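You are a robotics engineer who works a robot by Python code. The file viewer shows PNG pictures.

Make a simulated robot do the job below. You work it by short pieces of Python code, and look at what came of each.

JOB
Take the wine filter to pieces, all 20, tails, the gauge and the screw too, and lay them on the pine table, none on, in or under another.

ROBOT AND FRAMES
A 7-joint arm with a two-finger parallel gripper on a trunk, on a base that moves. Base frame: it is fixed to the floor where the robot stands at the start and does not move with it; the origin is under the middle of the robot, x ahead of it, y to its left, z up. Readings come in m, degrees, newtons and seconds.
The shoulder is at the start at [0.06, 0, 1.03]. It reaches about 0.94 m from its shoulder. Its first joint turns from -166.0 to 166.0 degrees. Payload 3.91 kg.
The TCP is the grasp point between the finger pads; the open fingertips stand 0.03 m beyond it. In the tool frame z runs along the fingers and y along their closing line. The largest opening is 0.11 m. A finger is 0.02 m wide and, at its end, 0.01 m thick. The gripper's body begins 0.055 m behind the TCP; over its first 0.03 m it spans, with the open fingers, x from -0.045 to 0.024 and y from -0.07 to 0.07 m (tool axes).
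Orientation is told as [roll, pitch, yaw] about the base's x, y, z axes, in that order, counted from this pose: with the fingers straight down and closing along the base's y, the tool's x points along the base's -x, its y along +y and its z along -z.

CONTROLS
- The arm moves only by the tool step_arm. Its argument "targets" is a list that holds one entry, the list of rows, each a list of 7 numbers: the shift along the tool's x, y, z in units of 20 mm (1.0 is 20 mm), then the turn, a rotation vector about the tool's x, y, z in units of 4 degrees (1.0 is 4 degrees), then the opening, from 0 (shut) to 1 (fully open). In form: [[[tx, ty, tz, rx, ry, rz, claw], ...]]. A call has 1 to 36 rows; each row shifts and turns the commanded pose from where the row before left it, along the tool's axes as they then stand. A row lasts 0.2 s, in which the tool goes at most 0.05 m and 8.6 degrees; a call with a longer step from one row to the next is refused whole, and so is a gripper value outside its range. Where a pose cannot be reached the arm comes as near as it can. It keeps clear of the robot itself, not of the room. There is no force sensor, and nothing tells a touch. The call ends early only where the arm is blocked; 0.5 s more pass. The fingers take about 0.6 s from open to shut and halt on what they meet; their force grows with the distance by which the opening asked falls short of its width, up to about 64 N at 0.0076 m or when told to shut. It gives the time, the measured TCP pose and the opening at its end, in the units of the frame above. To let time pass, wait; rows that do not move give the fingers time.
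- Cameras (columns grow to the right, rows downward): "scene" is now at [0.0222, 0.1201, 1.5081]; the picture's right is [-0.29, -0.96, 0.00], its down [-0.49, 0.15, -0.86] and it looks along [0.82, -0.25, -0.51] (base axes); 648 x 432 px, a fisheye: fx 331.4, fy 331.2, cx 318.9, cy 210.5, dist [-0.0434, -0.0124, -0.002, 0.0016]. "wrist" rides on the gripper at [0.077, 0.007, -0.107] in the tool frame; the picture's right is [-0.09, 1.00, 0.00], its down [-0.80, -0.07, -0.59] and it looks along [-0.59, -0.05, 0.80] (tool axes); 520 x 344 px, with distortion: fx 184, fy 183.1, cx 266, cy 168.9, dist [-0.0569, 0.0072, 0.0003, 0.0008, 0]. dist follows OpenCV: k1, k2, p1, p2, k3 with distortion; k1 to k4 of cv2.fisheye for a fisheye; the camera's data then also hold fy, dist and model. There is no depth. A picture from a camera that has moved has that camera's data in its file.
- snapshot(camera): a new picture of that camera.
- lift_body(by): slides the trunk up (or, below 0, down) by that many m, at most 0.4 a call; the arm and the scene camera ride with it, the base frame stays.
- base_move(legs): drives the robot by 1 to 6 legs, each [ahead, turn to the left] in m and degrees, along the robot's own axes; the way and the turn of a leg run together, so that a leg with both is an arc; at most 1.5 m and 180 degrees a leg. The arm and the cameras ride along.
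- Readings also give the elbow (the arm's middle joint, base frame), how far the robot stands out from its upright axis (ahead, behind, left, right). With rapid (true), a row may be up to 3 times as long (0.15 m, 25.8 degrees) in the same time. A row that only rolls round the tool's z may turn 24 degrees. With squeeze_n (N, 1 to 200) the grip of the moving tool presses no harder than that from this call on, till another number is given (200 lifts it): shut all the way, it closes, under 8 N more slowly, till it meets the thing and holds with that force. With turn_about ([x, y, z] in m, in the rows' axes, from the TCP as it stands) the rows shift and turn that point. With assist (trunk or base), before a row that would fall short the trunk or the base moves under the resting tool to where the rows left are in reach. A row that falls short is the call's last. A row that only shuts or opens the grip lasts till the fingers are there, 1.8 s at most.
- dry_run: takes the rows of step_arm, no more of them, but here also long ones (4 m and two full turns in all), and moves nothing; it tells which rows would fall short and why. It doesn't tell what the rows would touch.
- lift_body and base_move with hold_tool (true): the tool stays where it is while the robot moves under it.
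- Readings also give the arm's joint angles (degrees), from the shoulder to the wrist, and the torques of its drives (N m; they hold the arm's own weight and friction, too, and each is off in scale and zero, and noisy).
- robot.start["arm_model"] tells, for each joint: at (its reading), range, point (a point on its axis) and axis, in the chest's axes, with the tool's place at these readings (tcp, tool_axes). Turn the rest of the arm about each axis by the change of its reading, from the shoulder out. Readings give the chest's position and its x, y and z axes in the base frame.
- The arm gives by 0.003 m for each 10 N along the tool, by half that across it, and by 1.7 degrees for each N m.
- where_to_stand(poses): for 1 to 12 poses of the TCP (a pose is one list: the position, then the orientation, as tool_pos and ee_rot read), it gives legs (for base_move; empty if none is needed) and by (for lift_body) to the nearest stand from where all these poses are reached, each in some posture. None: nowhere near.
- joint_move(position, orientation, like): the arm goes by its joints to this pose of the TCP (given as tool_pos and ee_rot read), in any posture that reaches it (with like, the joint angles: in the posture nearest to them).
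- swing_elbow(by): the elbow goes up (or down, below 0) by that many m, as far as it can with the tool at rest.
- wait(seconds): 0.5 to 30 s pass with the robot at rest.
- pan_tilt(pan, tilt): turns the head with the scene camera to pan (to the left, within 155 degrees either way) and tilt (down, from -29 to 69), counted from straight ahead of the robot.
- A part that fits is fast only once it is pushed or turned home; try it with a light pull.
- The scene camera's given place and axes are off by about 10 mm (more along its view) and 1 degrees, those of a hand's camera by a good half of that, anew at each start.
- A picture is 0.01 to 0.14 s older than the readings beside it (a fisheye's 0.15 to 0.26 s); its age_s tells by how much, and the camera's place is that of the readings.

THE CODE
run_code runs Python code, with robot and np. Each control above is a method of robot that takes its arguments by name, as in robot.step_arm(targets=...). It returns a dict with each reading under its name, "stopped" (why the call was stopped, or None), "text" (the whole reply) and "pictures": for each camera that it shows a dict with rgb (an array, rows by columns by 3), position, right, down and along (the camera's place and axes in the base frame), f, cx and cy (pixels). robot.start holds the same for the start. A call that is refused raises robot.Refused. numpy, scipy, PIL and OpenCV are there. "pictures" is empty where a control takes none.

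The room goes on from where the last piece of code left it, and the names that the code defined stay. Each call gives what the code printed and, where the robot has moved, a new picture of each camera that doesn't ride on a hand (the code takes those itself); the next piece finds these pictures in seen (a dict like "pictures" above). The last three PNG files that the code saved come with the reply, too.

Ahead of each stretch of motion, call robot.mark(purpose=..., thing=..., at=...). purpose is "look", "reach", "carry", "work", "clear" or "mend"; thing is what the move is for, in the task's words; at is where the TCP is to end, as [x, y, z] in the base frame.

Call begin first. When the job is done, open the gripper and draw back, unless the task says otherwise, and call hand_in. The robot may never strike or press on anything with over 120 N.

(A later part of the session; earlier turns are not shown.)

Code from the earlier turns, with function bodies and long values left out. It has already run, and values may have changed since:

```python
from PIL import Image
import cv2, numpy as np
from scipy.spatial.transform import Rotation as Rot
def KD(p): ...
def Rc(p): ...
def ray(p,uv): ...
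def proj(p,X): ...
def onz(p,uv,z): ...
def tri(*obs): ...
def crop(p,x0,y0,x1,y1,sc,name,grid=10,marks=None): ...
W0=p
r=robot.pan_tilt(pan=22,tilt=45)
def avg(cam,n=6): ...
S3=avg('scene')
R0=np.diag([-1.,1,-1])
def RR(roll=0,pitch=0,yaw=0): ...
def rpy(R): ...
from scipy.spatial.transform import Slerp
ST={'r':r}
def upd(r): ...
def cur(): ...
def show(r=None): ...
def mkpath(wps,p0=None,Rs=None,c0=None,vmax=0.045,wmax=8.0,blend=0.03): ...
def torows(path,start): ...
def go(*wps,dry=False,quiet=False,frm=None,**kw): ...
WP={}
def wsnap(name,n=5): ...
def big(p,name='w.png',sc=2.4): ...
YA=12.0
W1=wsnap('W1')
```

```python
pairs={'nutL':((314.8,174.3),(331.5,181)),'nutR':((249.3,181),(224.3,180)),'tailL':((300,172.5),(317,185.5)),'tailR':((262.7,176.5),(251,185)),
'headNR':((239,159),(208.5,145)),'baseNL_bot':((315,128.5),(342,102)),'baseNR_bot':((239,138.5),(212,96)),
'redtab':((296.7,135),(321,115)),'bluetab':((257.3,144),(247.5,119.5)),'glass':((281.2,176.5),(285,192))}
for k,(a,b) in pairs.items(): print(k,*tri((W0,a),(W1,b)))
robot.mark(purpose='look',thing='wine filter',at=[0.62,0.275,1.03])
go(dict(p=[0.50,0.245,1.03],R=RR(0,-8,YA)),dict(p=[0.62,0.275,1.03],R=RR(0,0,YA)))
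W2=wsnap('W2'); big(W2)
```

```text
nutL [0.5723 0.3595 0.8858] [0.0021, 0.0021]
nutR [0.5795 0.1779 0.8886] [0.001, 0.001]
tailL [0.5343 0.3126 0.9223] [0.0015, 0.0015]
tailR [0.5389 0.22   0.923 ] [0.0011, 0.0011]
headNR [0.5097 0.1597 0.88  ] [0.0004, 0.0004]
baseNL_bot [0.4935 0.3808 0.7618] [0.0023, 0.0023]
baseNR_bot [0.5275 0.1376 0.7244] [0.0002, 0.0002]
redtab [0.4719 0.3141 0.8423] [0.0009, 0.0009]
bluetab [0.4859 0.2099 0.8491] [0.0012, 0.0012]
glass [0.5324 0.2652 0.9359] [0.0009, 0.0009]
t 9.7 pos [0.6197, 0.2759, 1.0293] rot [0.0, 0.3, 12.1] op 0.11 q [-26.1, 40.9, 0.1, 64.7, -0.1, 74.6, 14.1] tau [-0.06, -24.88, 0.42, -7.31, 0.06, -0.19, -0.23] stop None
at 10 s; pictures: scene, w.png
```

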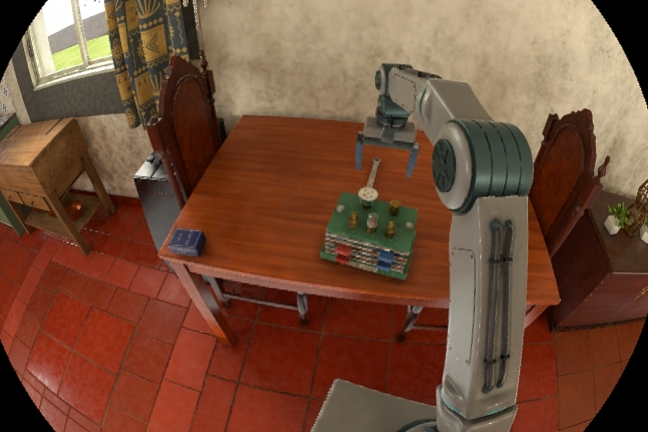

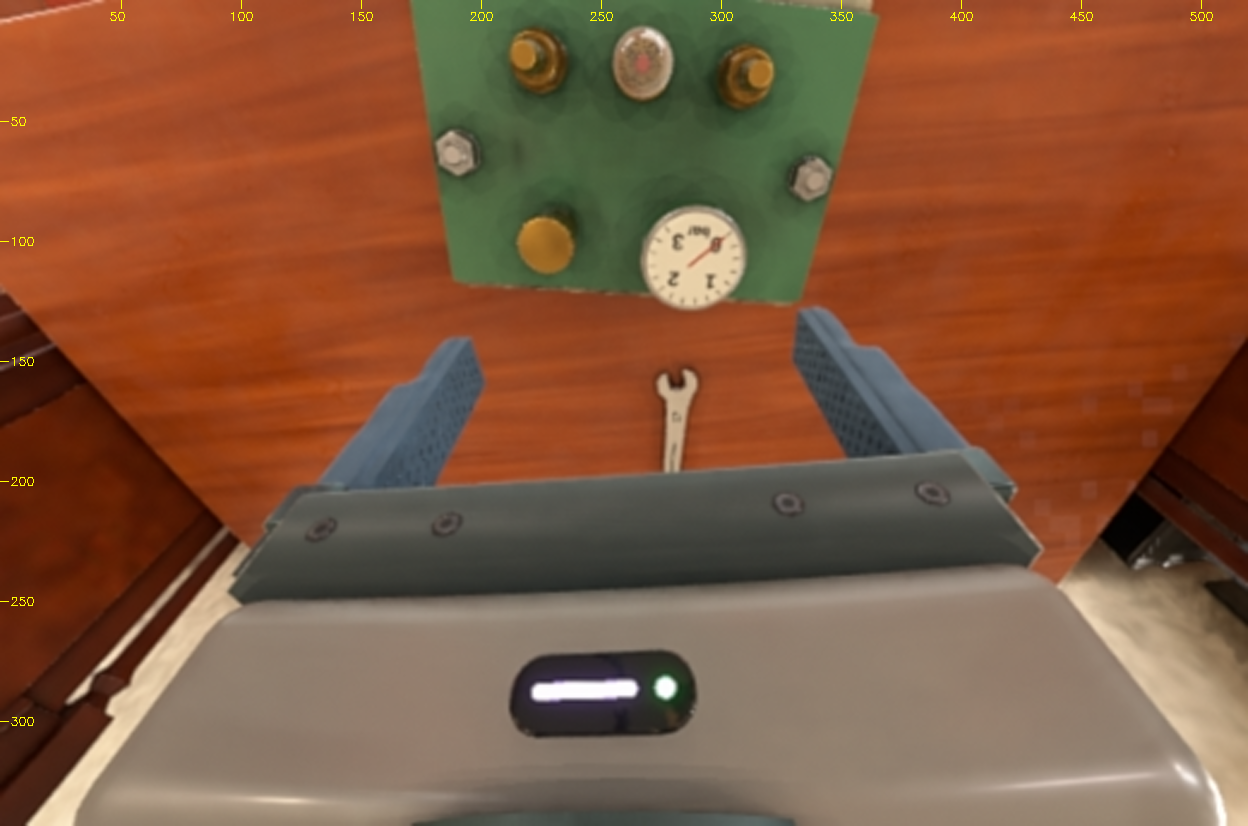

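```python
crop(W2,165,0,375,135,6,'w.png')
crop(W2,170,5,260,120,9,'w2.png')
S4=avg('scene'); crop(S4,310,145,430,290,7,'s.png')
```

```text
at 10 s; pictures: w.png, w2.png, s.png
```

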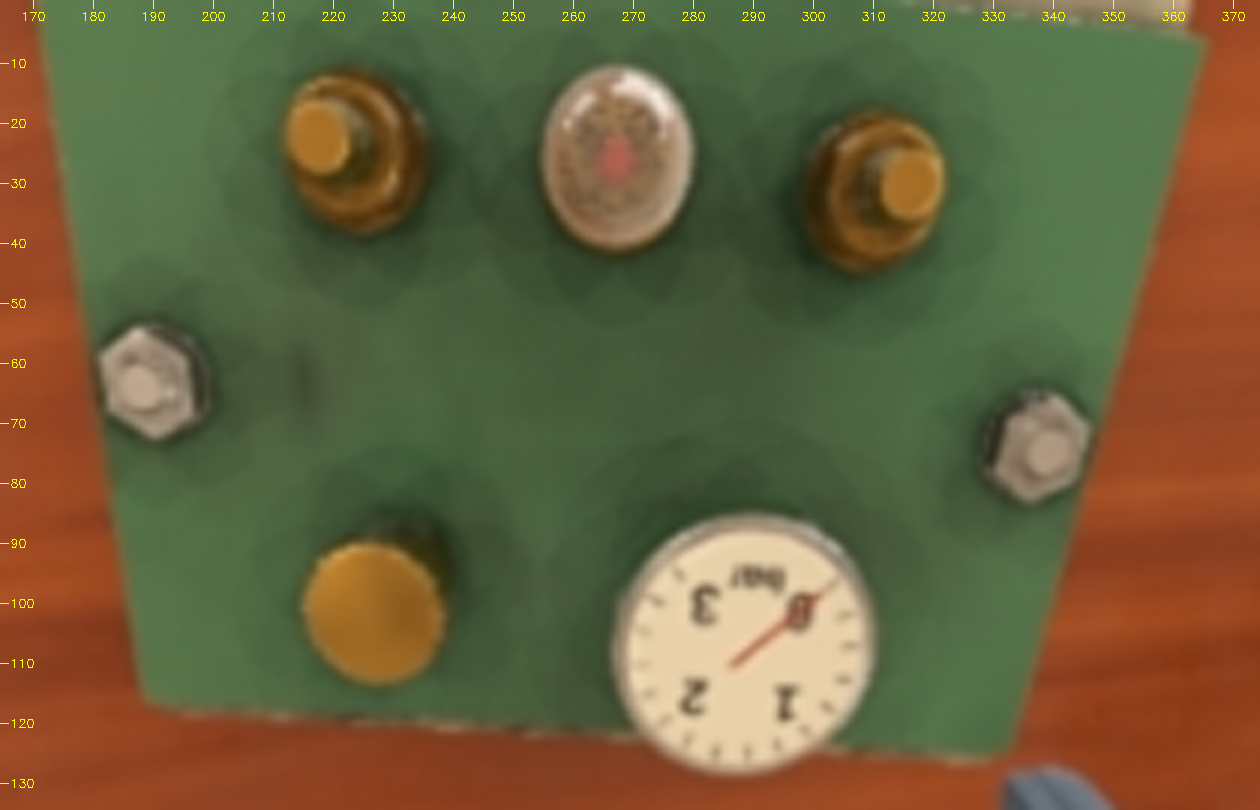

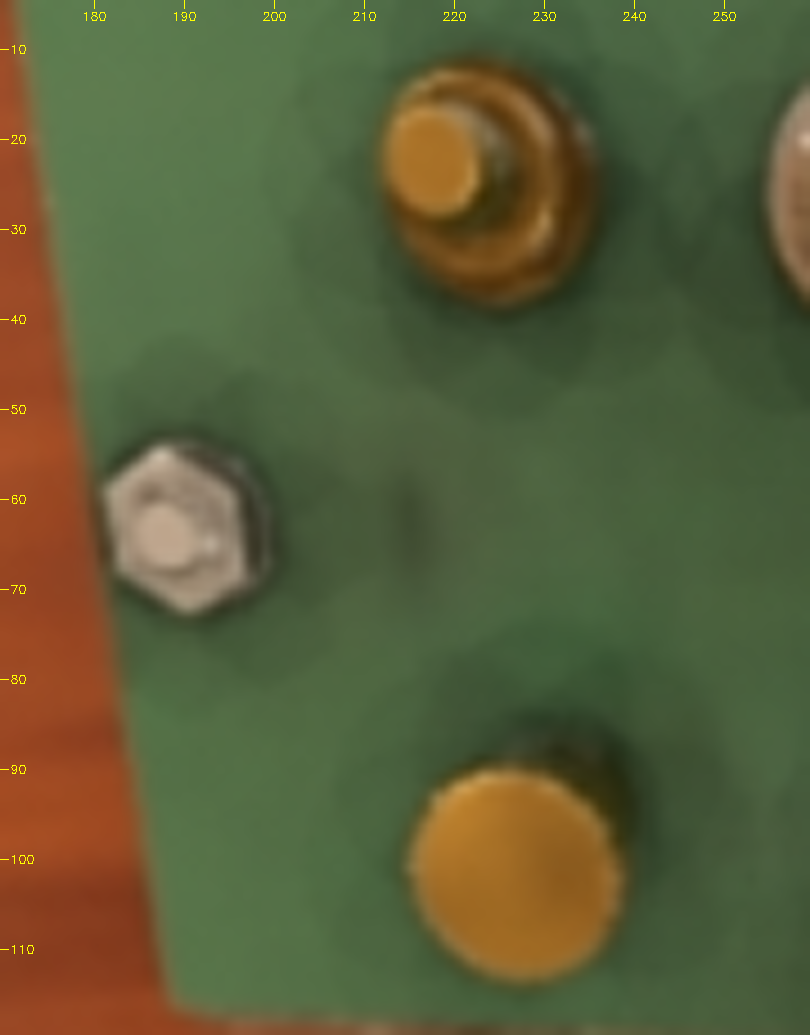

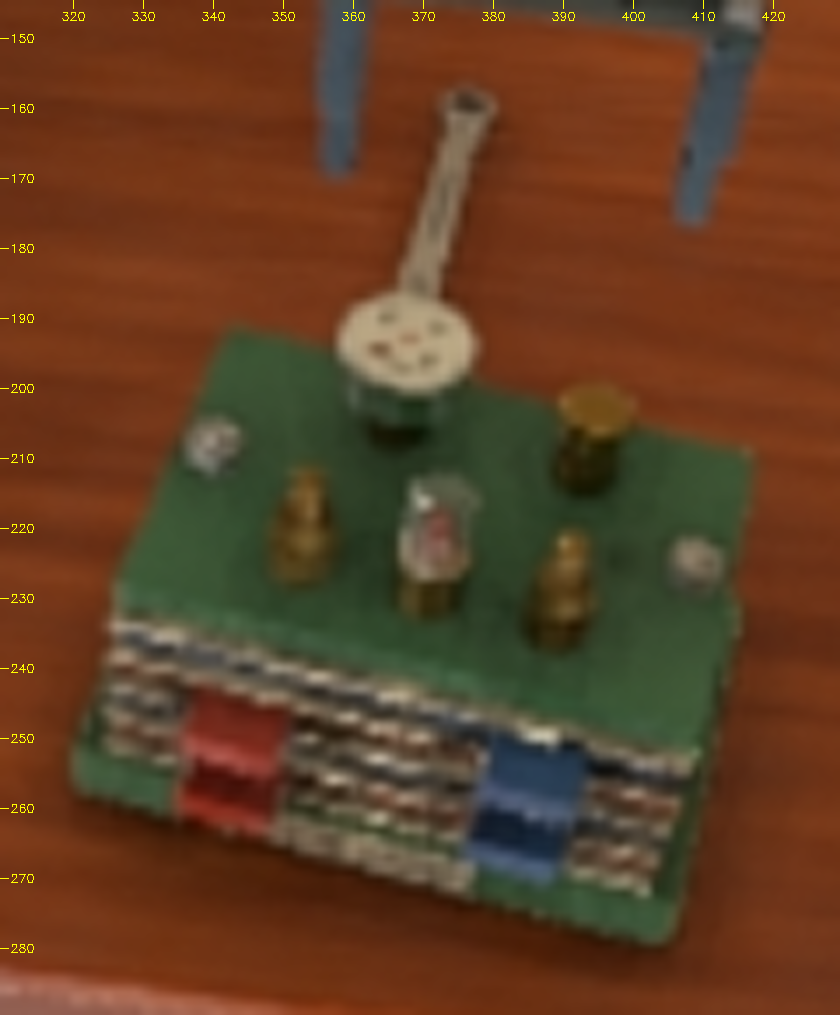

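```python
def camtool(p):
    t,R=p['tool']; return R.T@(np.array(p['position'])-t), R.T@Rc(p)
for k,q in WP.items(): print(k,camtool(q)[0],Rot.from_matrix(camtool(q)[1]).as_rotvec(degrees=True))
t,R=W2['tool']
m=[proj(W2,t+R@np.array([x,y,z])) for x in(-.01,.01) for y in (-.055,.055,-.065,.065) for z in (0.03,)]
m2=[proj(W2,t+R@np.array([x,y,z])) for x in(-.01,.01) for y in (-.055,.055) for z in (0.0,-.03)]
print(np.array(m))
crop(W2,125,125,215,215,11,'w.png',marks=m+m2); crop(W2,320,115,410,205,11,'w2.png',marks=m+m2)
```

```text
W0 [ 0.0773  0.0038 -0.1063] [-27.7254 -30.0463  91.6053]
W1 [ 0.0775  0.0063 -0.107 ] [-27.5283 -30.0105  91.4488]
W2 [ 0.0768  0.0057 -0.1067] [-27.6699 -30.2275  91.384 ]
[[207.2132 160.2223]
 [331.2768 151.2106]
 [196.5299 161.0329]
 [342.7959 150.4112]
 [200.75   140.5463]
 [334.2218 130.0791]
 [189.3254 141.5396]
 [346.6257 129.2119]]
at 10 s; pictures: w.png, w2.png
```

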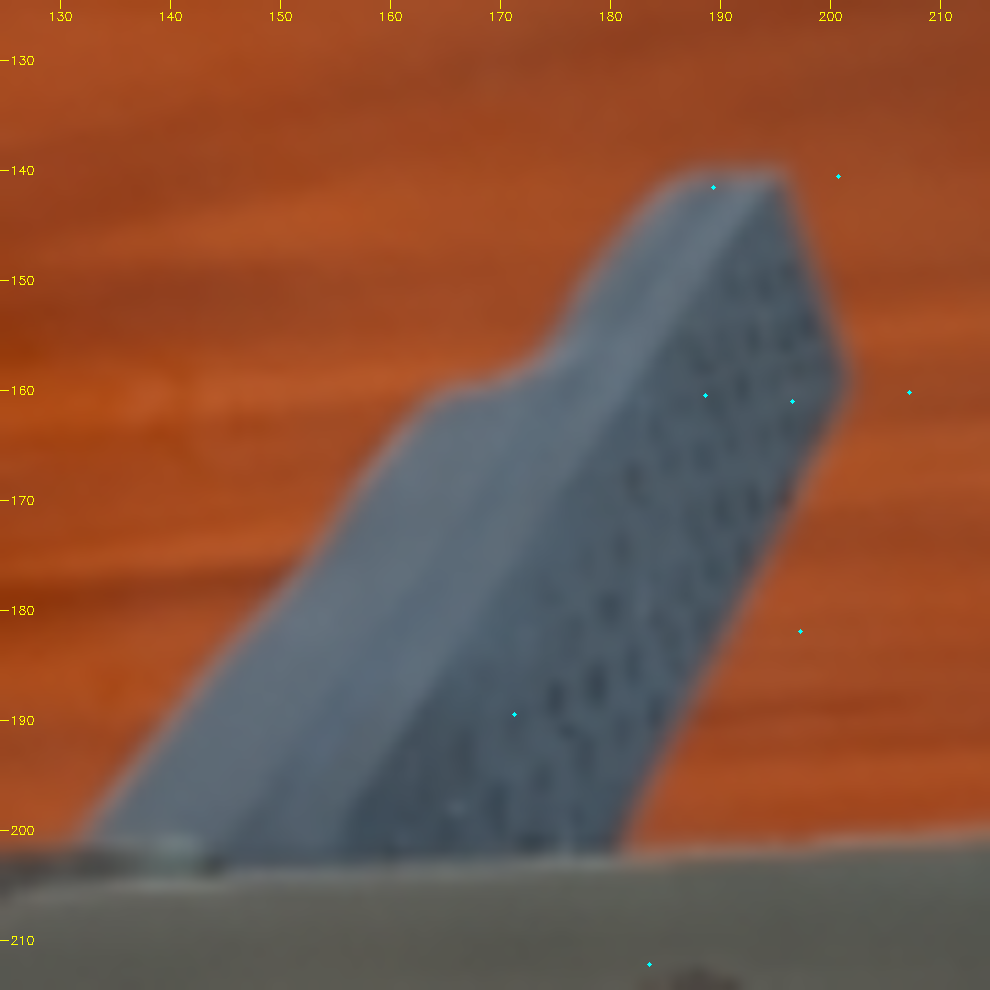

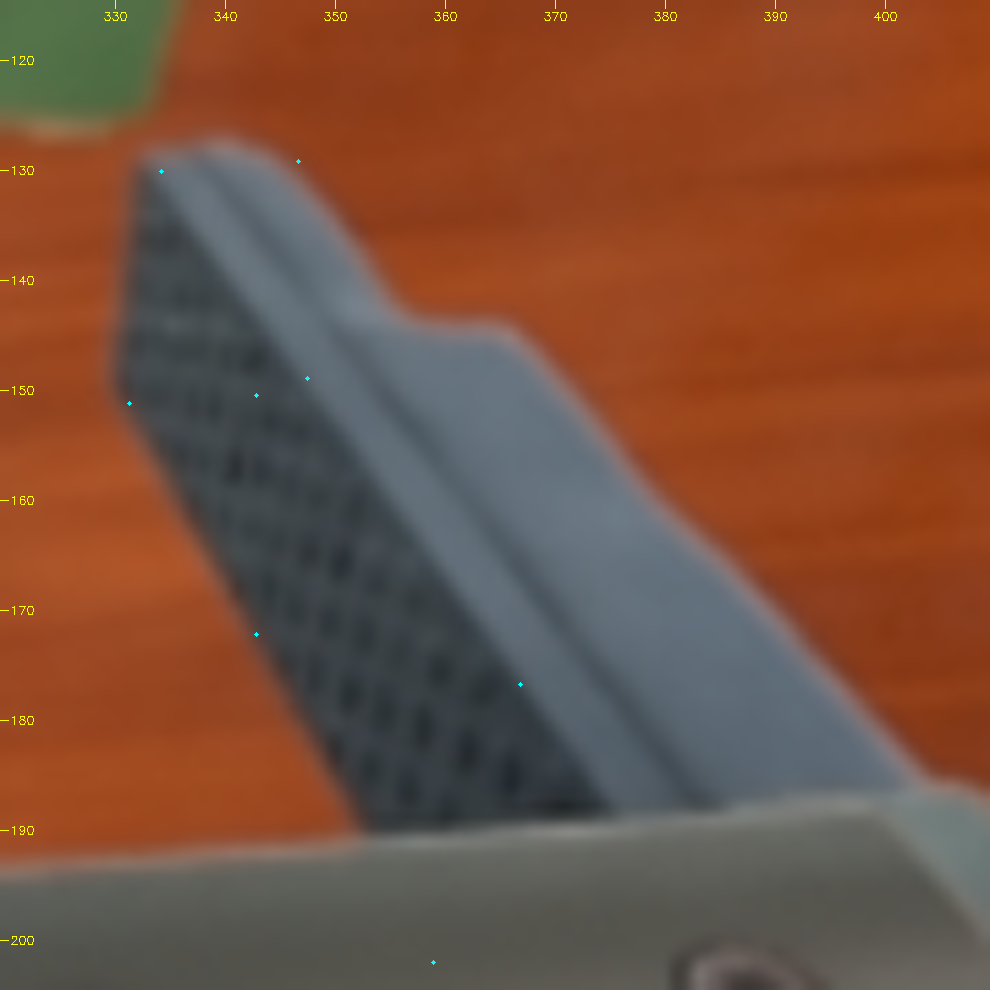

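```python
from scipy.optimize import least_squares
CAL={'radial':np.zeros(6),'fisheye':np.zeros(6)}
def fix(p,c=None):
    c=CAL[p['model']] if c is None else c
    R=Rc(p); q=dict(p); q['position']=np.array(p['position'])+R@c[:3]; R2=R@Rot.from_rotvec(c[3:]).as_matrix()
    q['right'],q['down'],q['along']=R2.T; return q
def mount():
    L=[camtool(q) for q in WP.values() if 'tool' in q]
    return np.mean([l[0] for l in L],0),Rot.from_matrix(np.array([l[1] for l in L])).mean().as_matrix()
def toolcam(c=None):
    mp,mR=mount(); q=dict(W0); q['position']=mp; q['right'],q['down'],q['along']=mR.T; return fix(q,c)
WP['S4']=S4
OBS={'rodR':{'W2':(187.8,64.0),'W1':(223.7,182.3),'S4':(409,224.3)},'rodL':{'W2':(339,75),'W1':(331.7,183.3),'S4':(340,207)},
'tailR':{'W2':(217.5,22.3),'W1':(250.8,185.3),'W0':(262.7,176.7),'S4':(391.5,222)},'tailL':{'W2':(316.3,30.2),'W1':(317.2,185.7),'W0':(300.3,172.7),'S4':(354,212.7)},
'hNL':{'W2':(365.7,6),'W0':(320.5,151),'S4':(326,228)},'hNR':{'W1':(208.3,145),'W0':(238.5,159),'S4':(409.3,248)},
'hFR':{'W2':(188.3,117),'S4':(417.5,209)},'hFL':{'W2':(333.3,124.5),'S4':(342.5,191.3),'W0':(319.3,190.5)},
'gauge':{'W2':(288.5,107.3),'S4':(367.7,193.2)},'screw':{'W2':(226.7,101.5),'S4':(394.7,203)},
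'glass':{'W2':(267.3,25.7),'W1':(285,192),'S4':(373,215.3)},
'tNL':{'W0':(494,47),'S4':(159.5,255.5)},'tNR':{'W0':(107,169),'S4':(560,302)},
'bNRb':{'W1':(212,95.5),'S4':(405.5,279.5)},'bNLb':{'W1':(342.5,102),'S4':(320.5,258)}}
FING=[((.01,-.055,.03),(195.8,140.0)),((-.01,-.055,.03),(202.3,159.0)),((.01,.055,.03),(332.0,128.5)),((-.01,.055,.03),(329.5,149.5))]
FL=[((.01,-.055),(155.3,202.5)),((-.01,-.055),(180.5,201.5)),((.01,.055),(376.3,189)),((-.01,.055),(352.8,190.3))]
def BA(pr=True):
    names=list(OBS); X0=[tri(*[(fix(WP[v]),uv) for v,uv in OBS[n].items()])[0] for n in names]
    def f(x,rep=False):
        cw,cs=x[:6],x[6:12]; X=x[12:].reshape(-1,3); res=[]
        cams={k:fix(q,cw if q['model']=='radial' else cs) for k,q in WP.items() if any(k in o for o in OBS.values())}
        for n,P in zip(names,X):
            e=[proj(cams[v],P)-np.array(uv) for v,uv in OBS[n].items()]; res+=list(np.ravel(e)/0.6)
            if rep: print(n,P,np.round(np.ravel(e),1))
        tc=toolcam(cw); e=[]
        for P,uv in FING: e+=list(proj(tc,P)-uv)
        for (a,b),uv in FL:
            d=ray(tc,uv); o=tc['position']; n=np.cross(d,[0,0,1]); n/=np.linalg.norm(n); e.append(n@(np.array([a,b,0])-o)/0.0006)
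        if rep: print('fing',np.round(e,1))
        res+=list(np.array(e)/0.7)
        res+=list(cw[:3]/0.004)+list(cw[3:]/0.01)+list(cs[:3]/0.01)+list(cs[3:]/0.017)
        return np.array(res)
    s=least_squares(f,np.r_[CAL['radial'],CAL['fisheye'],np.ravel(X0)],loss='soft_l1',x_scale=0.001)
    CAL['radial'],CAL['fisheye']=s.x[:6],s.x[6:12]
    if pr: f(s.x,True); print(CAL)
    return dict(zip(names,s.x[12:].reshape(-1,3)))
PT=BA()
print(mount())
```

```text
rodR [0.5807 0.1817 0.8905] [ 0.5 -0.1 -0.5 -0.1  0.3 -0.7]
rodL [0.5717 0.3627 0.8899] [-0.1  0.   0.1  0.1  0.   0.3]
tailR [0.5382 0.2238 0.9231] [ 0.1 -0.  -0.4  0.   0.3  0.1 -0.1  0.1]
tailL [0.5334 0.3157 0.9232] [-0.   0.  -0.2  0.4  0.1 -0.4 -0.2  0.4]
hNL [0.5013 0.3725 0.8812] [ 0.1  0.1  0.1 -0.7  0.5 -0.2]
hNR [0.5055 0.1656 0.8846] [-0.2  0.2  0.5  0.2 -0.2  1.2]
hFR [0.6516 0.1705 0.8797] [-0.   0.  -0.1  0. ]
hFL [0.6367 0.3785 0.8848] [-0.  -0.  -0.2  0.  -0.1  0.1]
gauge [0.6077 0.3026 0.9284] [0.1 0.  0.1 0. ]
screw [0.6133 0.2315 0.9148] [-0.  0. -0.  0.]
glass [0.5363 0.2697 0.9325] [ 0.1 -0.1 -0.2 -0.2  0.1 -0.6]
tNL [0.3075 0.8229 0.7684] [-0.1 -0.1 -0.1 -0.2]
tNR [ 0.5926 -0.3812  0.7294] [ 0.1 -0.5  0.2 -0.3]
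bNRb [0.5096 0.1495 0.7532] [-0.2  0.2 -0.3  0.3]
bNLb [0.4905 0.3845 0.7646] [-0.  -0.1 -0.  -0.1]
fing [-0.3 -0.2  0.2  1.1 -0.  -0.7 -0.2  0.1 -0.4  1.7  0.4 -0.3]
{'radial': array([0.0026, 0.0025, 0.0041, 0.009 , 0.0032, 0.0079]), 'fisheye': array([-0.0036,  0.0031, -0.0084, -0.0089, -0.0057,  0.0064])}
(array([ 0.0772,  0.0053, -0.1067]), array([[-0.0873, -0.8011, -0.5921],
       [ 0.9962, -0.0707, -0.0512],
       [-0.0008, -0.5943,  0.8042]]))
at 10 s; pictures: none, as the robot has not moved
```

```python
ML=[camtool(WP[k]) for k in ('W1','W2')]
def mount():
    return np.mean([l[0] for l in ML],0),Rot.from_matrix(np.array([l[1] for l in ML])).mean().as_matrix()
def est(q=None,add=True):
    if q is None:
        q=robot.snapshot(camera='wrist')['pictures']['wrist']; q['tool']=cur()
        if add: ML.append(camtool(q))
    mp,mR=mount(); R=Rc(q)@mR.T; return np.array(q['position'])-R@mp,R
def pe():
    p,R=est(); print('est',p,rpy(R).round(2),'cmd',ST['cmd'][0],rpy(ST['cmd'][1]).round(2)); return p,R
pe()
print('W1',est(WP['W1'])[0],rpy(est(WP['W1'])[1]),'W0',est(WP['W0'])[0],rpy(est(WP['W0'])[1]))
G=PT['gauge']
robot.mark(purpose='reach',thing='gauge',at=[G[0],G[1],0.941])
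go(dict(p=[G[0],G[1],0.995],R=RR(0,0,-138),c=0.066),frm=ST['cmd'])
pe()
W3=wsnap('W3'); big(W3)
```

```text
est [0.6201 0.2758 1.0293] [-0.02  0.22 12.1 ] cmd [0.62  0.275 1.03 ] [ 0.  0. 12.]
W1 [0.4285 0.2274 0.9797] [  0.1419 -14.9485  11.8955] W0 [0.33   0.2465 1.1739] [ 0.0865  0.0119 -0.1424]
t 14.2 pos [0.6085, 0.3024, 0.9942] rot [-0.1, 0.2, -138.2] op 0.0658 q [-46.0, 45.8, -31.9, 67.9, 23.6, 72.5, 153.2] tau [-0.08, -24.24, -2.81, -7.21, 0.07, -0.19, -0.32] stop None
est [0.6093 0.3029 0.9944] [  -0.05    0.12 -138.24] cmd [0.6077 0.3026 0.995 ] [   0.    0. -138.]
at 14 s; pictures: scene, w.png
```

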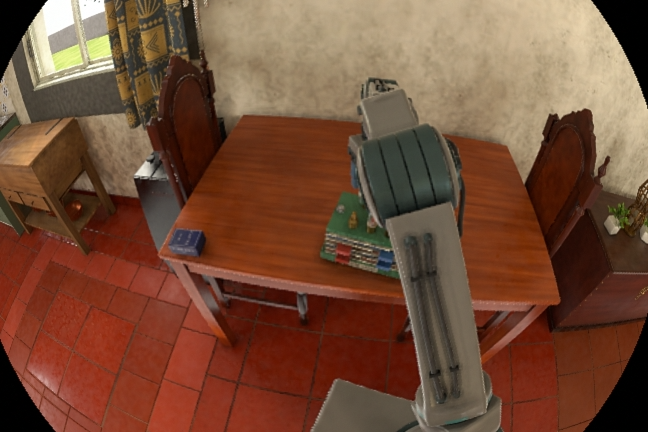

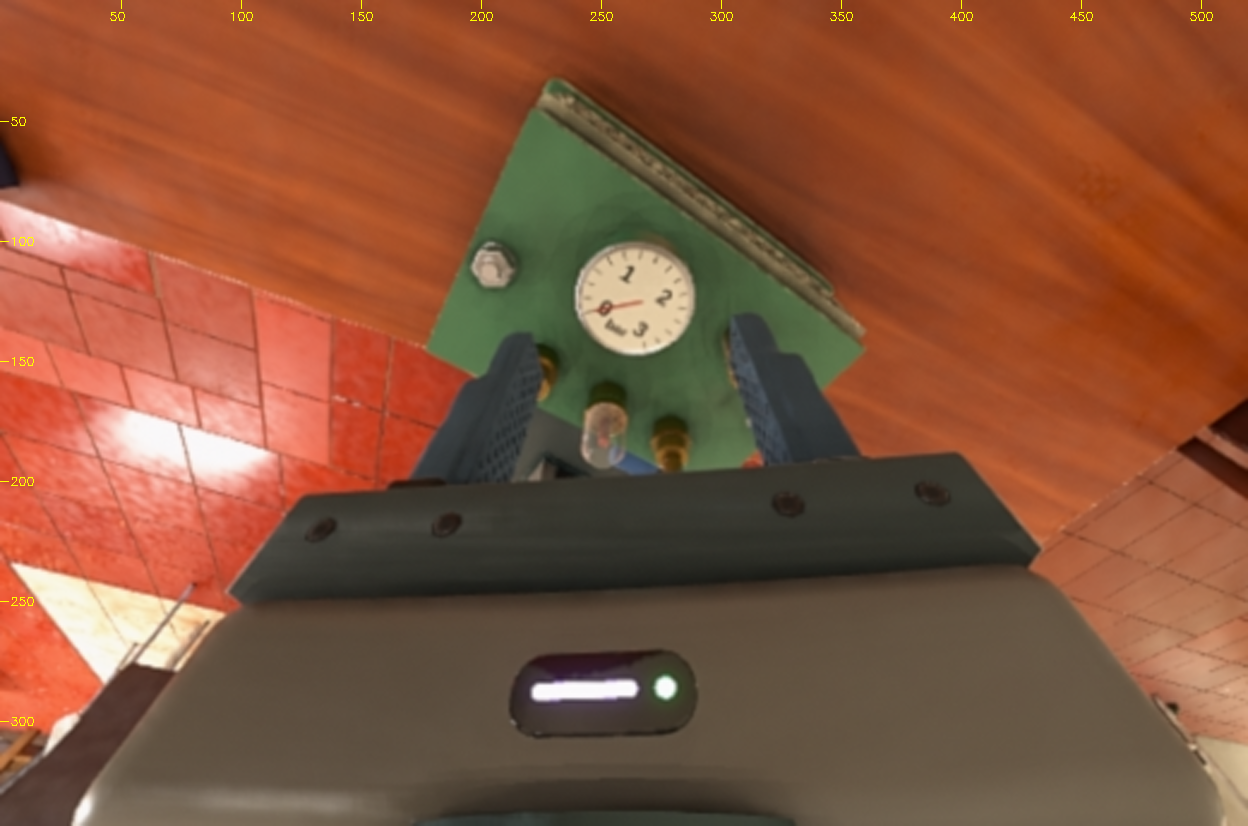

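```python
ML.append(camtool(W3))
crop(W3,170,25,370,205,6,'w.png',marks=proj(fix(W3),np.array([v for k,v in PT.items() if k[0]!='t' or k[1]=='a'])))
```

```text
at 14 s; pictures: w.png
```

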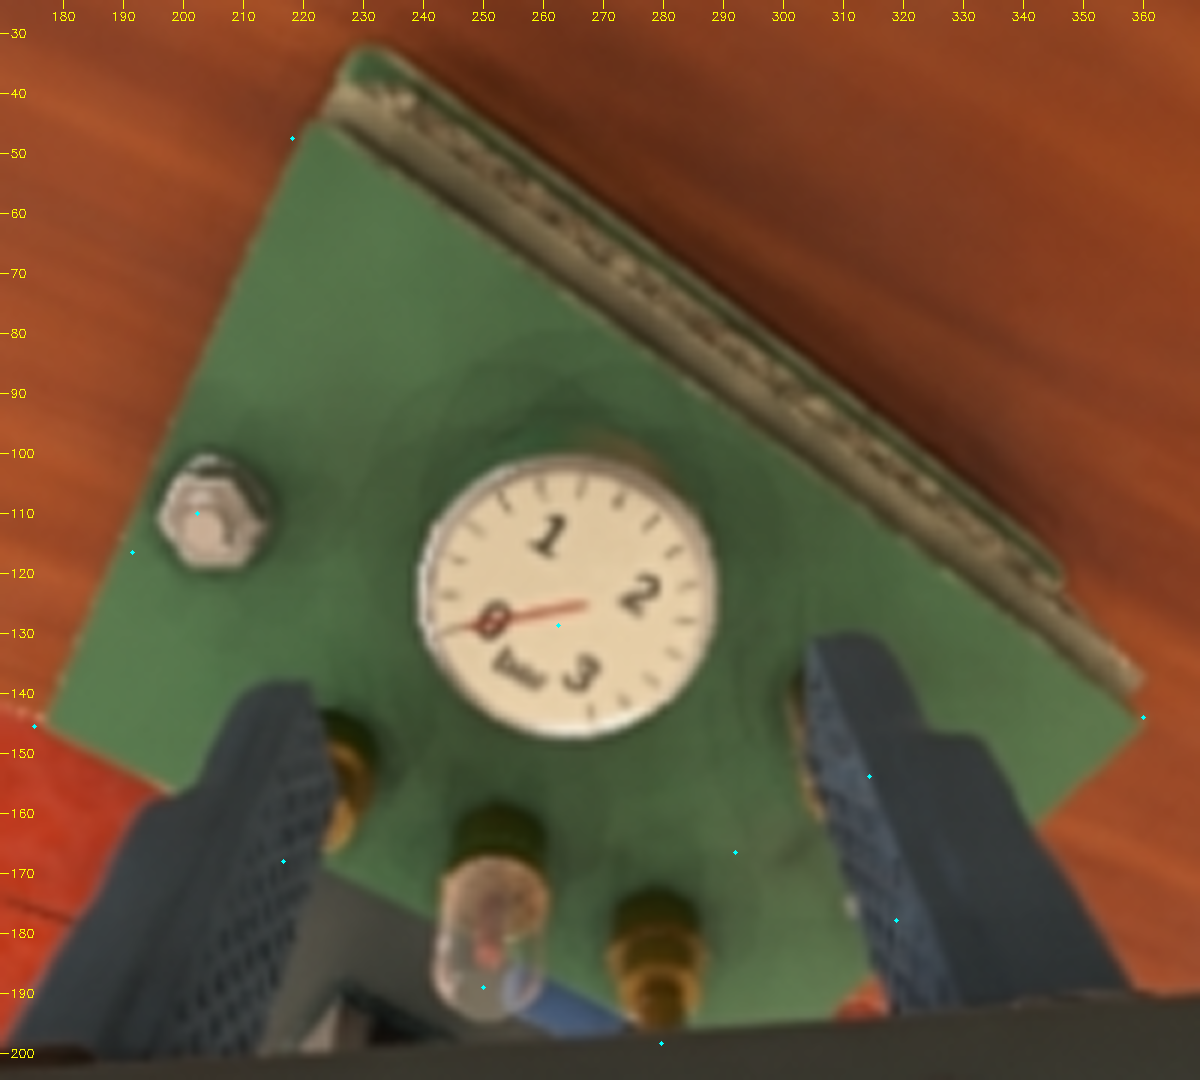

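```python
OBS['gauge']['W3']=(264.0,124.9); OBS['rodL']['W3']=(202.8,113.0); OBS['hFL']['W3']=(221.7,44.7); OBS['hFR']['W3']=(360.5,146); OBS['hNL']['W3']=(176.7,145.2); OBS['glass']['W3']=(250.6,187.5)
FING+= [((.01,-.0329,.03),(220.8,138.0)),((.01,.0329,.03),(303.7,131.2))]
PT=BA(); print(mount()[0]); pe()
def circfit(p,uvs,z):
    X=onz(p,uvs,z)[:,:2]; A=np.c_[2*X,np.ones(len(X))]; s=np.linalg.lstsq(A,(X**2).sum(1),rcond=None)[0]; return s[:2],np.sqrt(s[2]+s[:2]@s[:2])
for z in (0.92,0.925,0.93):
    print(z,circfit(fix(W3),[(239.3,123),(289,123),(264,100.3),(264,147.7)],z),circfit(fix(W2),[(266.7,108),(310.3,106),(290.5,85),(287,128.7)],z))
```

```text
rodR [0.5809 0.1812 0.89  ] [ 0.5 -0.2 -0.5 -0.1  0.4 -0.7]
rodL [0.5703 0.3608 0.8914] [ 0.1 -1.3  0.3  0.7  0.2  0.1  0.5 -0.5]
tailR [0.5385 0.2232 0.9224] [ 0.1 -0.1 -0.4 -0.   0.4  0.2  0.   0. ]
tailL [0.5337 0.3151 0.9223] [-0.   0.  -0.2  0.3  0.2 -0.3 -0.2  0.3]
hNL [0.5016 0.3718 0.8799] [-0.2  0.1  0.1 -0.7  0.4 -0.2 -0.3  0.1]
hNR [0.5046 0.1654 0.8854] [-0.2  0.2  0.7  0.2 -0.2  1.3]
hFR [0.6501 0.1709 0.8821] [-0.2 -0.4 -0.1 -0.5  0.  -0.2]
hFL [0.6393 0.3784 0.8801] [-0.9  0.6 -0.1  0.3 -0.1 -0.  -0.6  0.1]
gauge [0.6096 0.3029 0.923 ] [ 0.1  0.3 -0.2  0.7  0.1  0.2]
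screw [0.6136 0.2308 0.9137] [ 0.  -0.   0.1 -0. ]
glass [0.5367 0.2694 0.9307] [ 0.4  0.2 -0.1 -0.9 -0.  -0.4  0.3  0.7]
tNL [0.307  0.8183 0.7698] [-0.2 -0.2 -0.1 -0.3]
tNR [ 0.5894 -0.3764  0.7347] [ 0.1 -0.5  0.2 -0.3]
bNRb [0.5088 0.1491 0.7547] [-0.2  0.2 -0.3  0.3]
bNLb [0.4905 0.3832 0.7644] [-0.  -0.1 -0.  -0.1]
fing [-0.5 -0.   0.   1.3  0.1 -0.4 -0.1  0.5  0.9 -0.5  0.2 -0.9 -0.7  1.4 -0.  -0.7]
{'radial': array([0.0023, 0.0024, 0.0048, 0.0096, 0.0019, 0.0071]), 'fisheye': array([-0.003 ,  0.0035, -0.0053, -0.0096, -0.0054,  0.0049])}
[ 0.0775  0.006  -0.1068]
est [0.609  0.3027 0.9943] [  -0.07    0.15 -138.23] cmd [0.6077 0.3026 0.995 ] [   0.    0. -138.]
0.92 (array([0.608 , 0.3016]), np.float64(0.025692861451118792)) (array([0.6113, 0.3033]), np.float64(0.025484623630782802))
0.925 (array([0.6097, 0.3028]), np.float64(0.024974872320965794)) (array([0.6098, 0.3025]), np.float64(0.024888942564240558))
0.93 (array([0.6114, 0.304 ]), np.float64(0.02425688319080186)) (array([0.6083, 0.3017]), np.float64(0.0242932614977104))
at 14 s; pictures: none, as the robot has not moved
```

```python
def mv(*wps,**kw): return go(*wps,frm=ST['cmd'],**kw)
def off():
    p,R=est(); return ST['cmd'][0]-p
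def rows(rs,quiet=False,**kw):
    rs=[[float(x) for x in r] for r in rs]
    r=upd(robot.step_arm(targets=[rs],**kw)); p,R=ST['cmd']
    for w in rs:
        p=p+R@np.array(w[:3])*0.02; R=R@Rot.from_rotvec(np.array(w[3:6])*4,degrees=True).as_matrix()
    ST['cmd']=(p,R); ST['claw']=rs[-1][6]
    if not quiet or r['stopped']: show(r)
    return r
def grip(w,**kw): return rows([[0,0,0,0,0,0,w/0.11]],**kw)
def rollrows(deg,step=23.5):
    n=int(np.ceil(abs(deg)/step)); return [[0,0,0,0,0,-deg/n/4,ST['claw']] for i in range(n)]   # deg>0: anticlockwise from above
def roll(deg,step=23.5,**kw): return rows(rollrows(deg,step),**kw)
o=off()
mv(dict(p=np.array([0.6098,0.3027,0.940])+o,v=0.025))
pe()
grip(0,squeeze_n=40); pe()
W4=wsnap('W4'); crop(W4,170,60,370,215,5,'w.png')
robot.mark(purpose='work',thing='gauge',at=[0.6098,0.3027,0.941])
roll(30,step=8); pe()
W5=wsnap('W5'); crop(W5,170,60,370,215,5,'w2.png')
```

```text
t 15.3 pos [0.6086, 0.3024, 0.9414] rot [-0.1, 0.2, -138.1] op 0.0658 q [-45.7, 48.7, -30.7, 71.5, 24.9, 66.2, 151.8] tau [-0.12, -25.03, -2.94, -6.64, 0.12, -0.25, -0.28] stop None
est [0.6096 0.3003 0.9407] [  -0.11    0.1  -138.09] cmd [0.6086 0.3026 0.9407] [   0.    0. -138.]
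t 16.3 pos [0.6085, 0.3029, 0.9409] rot [-0.2, 0.0, -138.0] op 0.0488 q [-45.7, 48.8, -30.6, 71.5, 25.0, 66.2, 151.8] tau [1.5, -24.68, -3.89, -6.55, -0.37, -0.29, -0.3] stop None
est [0.6097 0.3028 0.9405] [  -0.2     0.12 -138.04] cmd [0.6086 0.3026 0.9407] [   0.    0. -138.]
t 17.5 pos [0.6086, 0.3028, 0.941] rot [-0.1, 0.0, -107.7] op 0.0488 q [-42.3, 47.5, -24.1, 71.4, 19.5, 65.1, 124.7] tau [0.63, -25.26, -2.33, -7.06, -0.06, -0.23, -0.33] stop None
est [0.6091 0.3035 0.9405] [  -0.16    0.07 -107.86] cmd [0.6086 0.3026 0.9407] [   0.    0. -108.]
at 17 s; pictures: scene, w.png, w2.png
```

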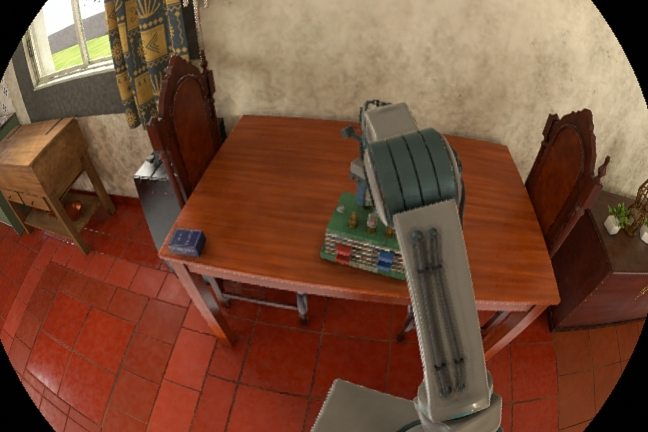

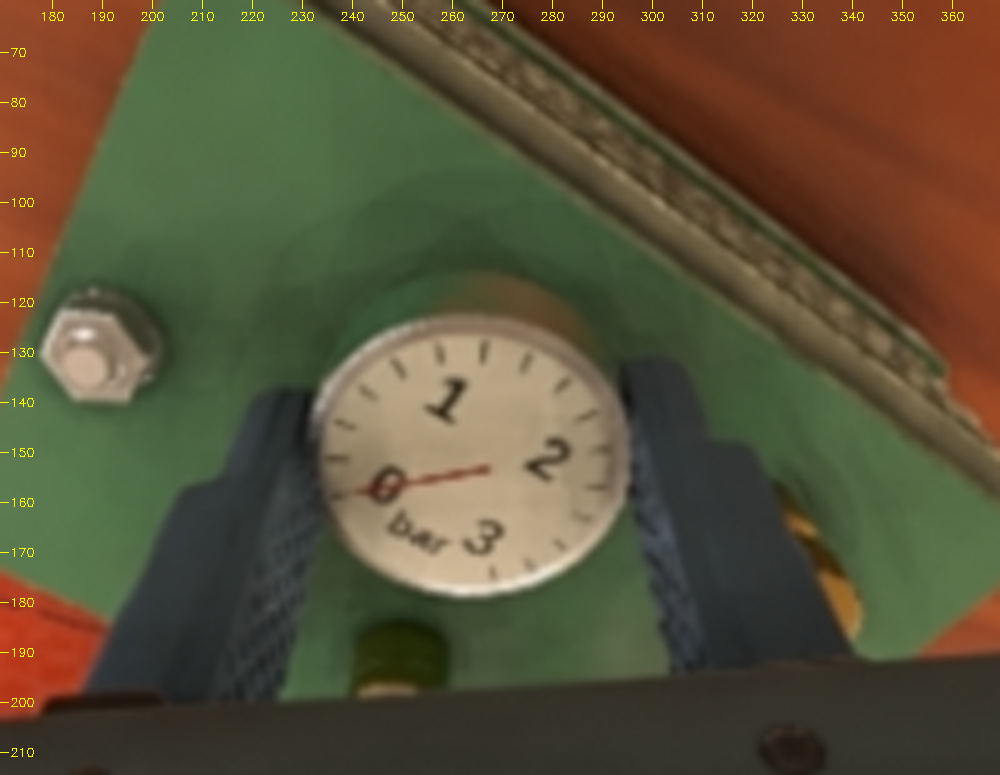

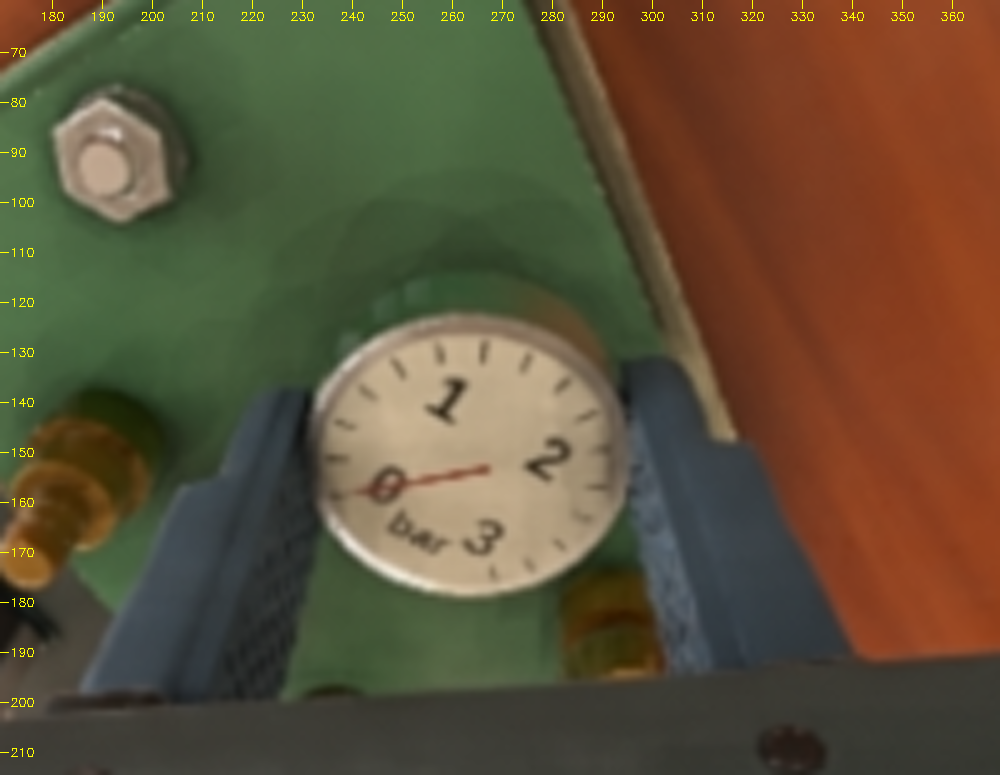

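```python
rows([[0,0,-0.1,0,0,0,0]]+rollrows(60)); pe()
roll(115); pe()
roll(115); pe()
W6=wsnap('W6'); crop(W6,170,60,370,215,5,'w.png')
```

```text
t 18.6 pos [0.609, 0.3029, 0.9412] rot [-0.1, 0.0, -47.8] op 0.0488 q [-35.0, 45.8, -10.9, 71.2, 8.7, 63.8, 71.4] tau [0.34, -28.74, -0.61, -9.56, 0.04, -0.34, -0.33] stop None
est [0.6105 0.3028 0.9398] [ -0.11   0.14 -47.9 ] cmd [0.6086 0.3026 0.9427] [  0.   0. -48.]
t 20.0 pos [0.6096, 0.3025, 0.9418] rot [-0.1, -0.1, 67.3] op 0.0488 q [-20.5, 46.0, 14.7, 71.5, -11.8, 63.8, -31.1] tau [1.17, -28.1, 1.54, -8.09, -0.23, 0.36, -0.31] stop None
est [0.6103 0.3027 0.9408] [-0.21  0.02 67.3 ] cmd [0.6086 0.3026 0.9427] [ 0.  0. 67.]
t 21.4 pos [0.6091, 0.3021, 0.9422] rot [0.0, 0.0, -177.8] op 0.0488 q [-7.7, 50.9, 39.1, 71.5, -31.7, 68.2, -134.4] tau [1.98, -26.96, 4.51, -7.96, -0.6, -0.35, -0.33] stop None
est [0.6091 0.3024 0.9424] [  -0.16    0.01 -177.9 ] cmd [0.6086 0.3026 0.9427] [   0.    0. -178.]
at 21 s; pictures: scene, w.png
```

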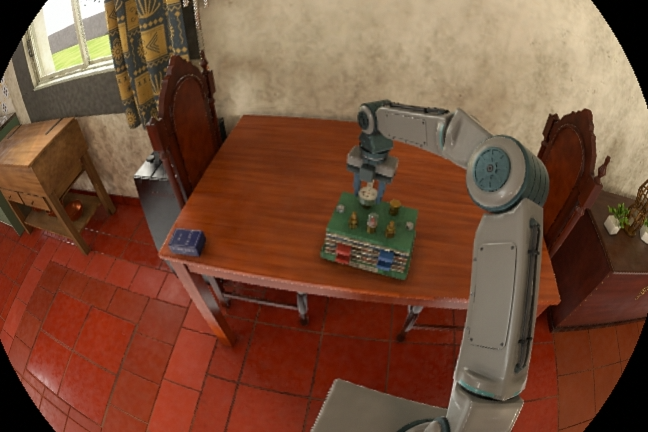

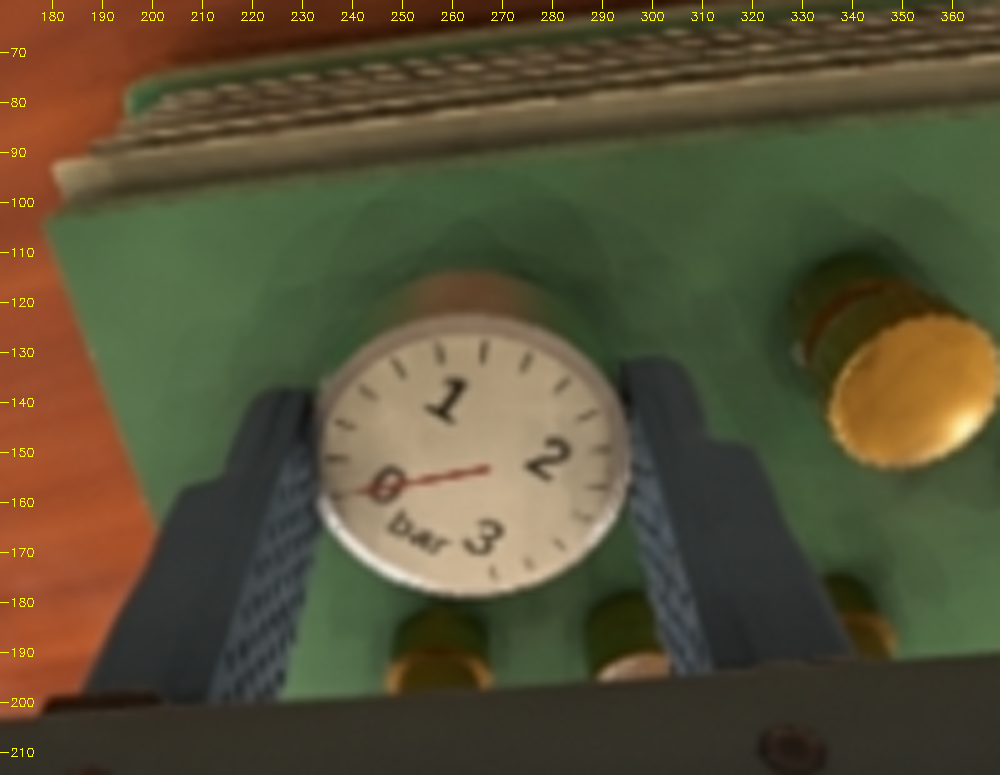

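```python
rows(rollrows(35)+[[0,0,-0.15,0,0,0,0]]); pe()
```

```text
t 22.2 pos [0.6087, 0.3031, 0.9421] rot [-0.1, 0.1, -142.8] op 0.0488 q [-4.5, 53.1, 45.9, 71.5, -37.4, 70.3, -166.5] tau [2.52, -31.28, 6.2, -9.4, -0.58, -0.26, -0.35] stop None
est [0.6079 0.3019 0.9407] [  -0.12    0.01 -142.59] cmd [0.6086 0.3026 0.9457] [   0.    0. -143.]
at 22 s; pictures: scene
```

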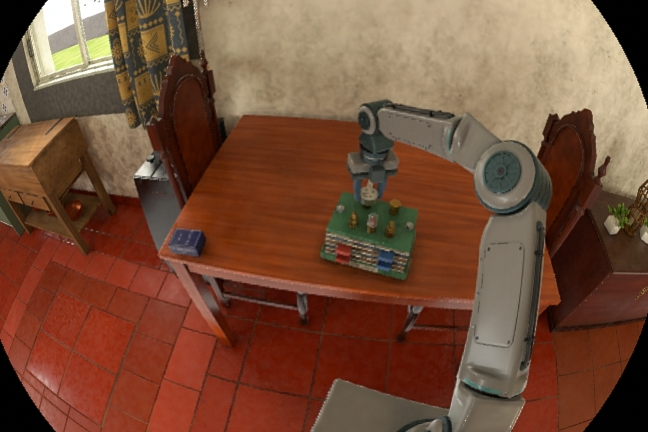

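```python
def tp(): return np.array(ST['r']['tool_pos'])
def cycle(wopen,dn,lift=0.0035,ang=352,sq=40,back=True):
    """open, wind back, grip, lift a little, unscrew"""
    c=wopen/0.11; rs=[]
    if back:
        ST['claw']=c; rs=[[0,0,dn/0.02,0,0,0,c]]+rollrows(-ang)
    rows(rs+[[0,0,0,0,0,0,0]],quiet=True,squeeze_n=sq); z0=tp()[2]; op=ST['r']['opening']
    rows([[0,0,-lift/0.02,0,0,0,0]]+rollrows(ang),quiet=True)
    r=ST['r']; print('gripped z %.4f op %.4f -> z %.4f cmd %.4f rise %.1f mm op %.4f'%(z0,op,tp()[2],ST['cmd'][0][2],(tp()[2]-z0)*1e3,r['opening']),tp(),r['ee_rot'],r['joint torques'],r['joint angles'][6],r['stopped'])
cycle(0.060,0.0037)
```

```text
gripped z 0.9420 op 0.0489 -> z 0.9436 cmd 0.9455 rise 1.6 mm op 0.0489 [0.61   0.3026 0.9436] [-0.2, 0.0, -142.9] [0.75, -29.52, 6.01, -8.59, -0.12, 0.18, -0.23] -166.5 None
at 30 s; pictures: scene
```

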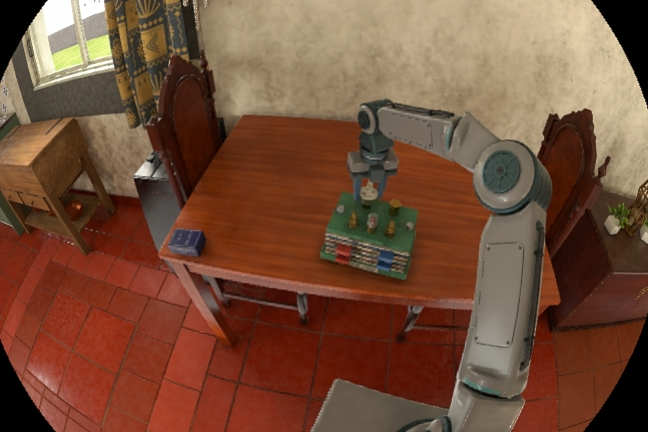

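```python
cycle(0.060,0.002)
```

```text
gripped z 0.9433 op 0.0484 -> z 0.9434 cmd 0.9470 rise 0.1 mm op 0.0484 [0.6088 0.3024 0.9434] [0.0, 0.1, -142.5] [1.72, -29.94, 6.39, -9.83, -0.62, -0.42, -0.34] -166.9 None
at 38 s; pictures: scene
```

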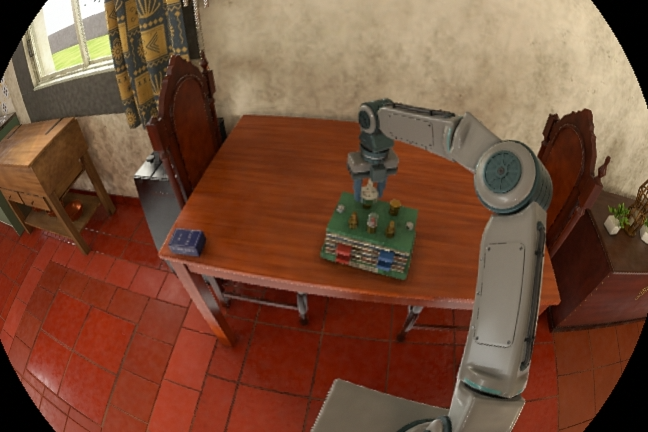

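```python
W7=wsnap('W7'); crop(W7,170,60,370,215,5,'w.png')
S5=avg('scene'); crop(S5,340,170,410,240,12,'s.png'); crop(S4,340,170,410,240,12,'s2.png')
```

```text
at 38 s; pictures: w.png, s.png, s2.png
```

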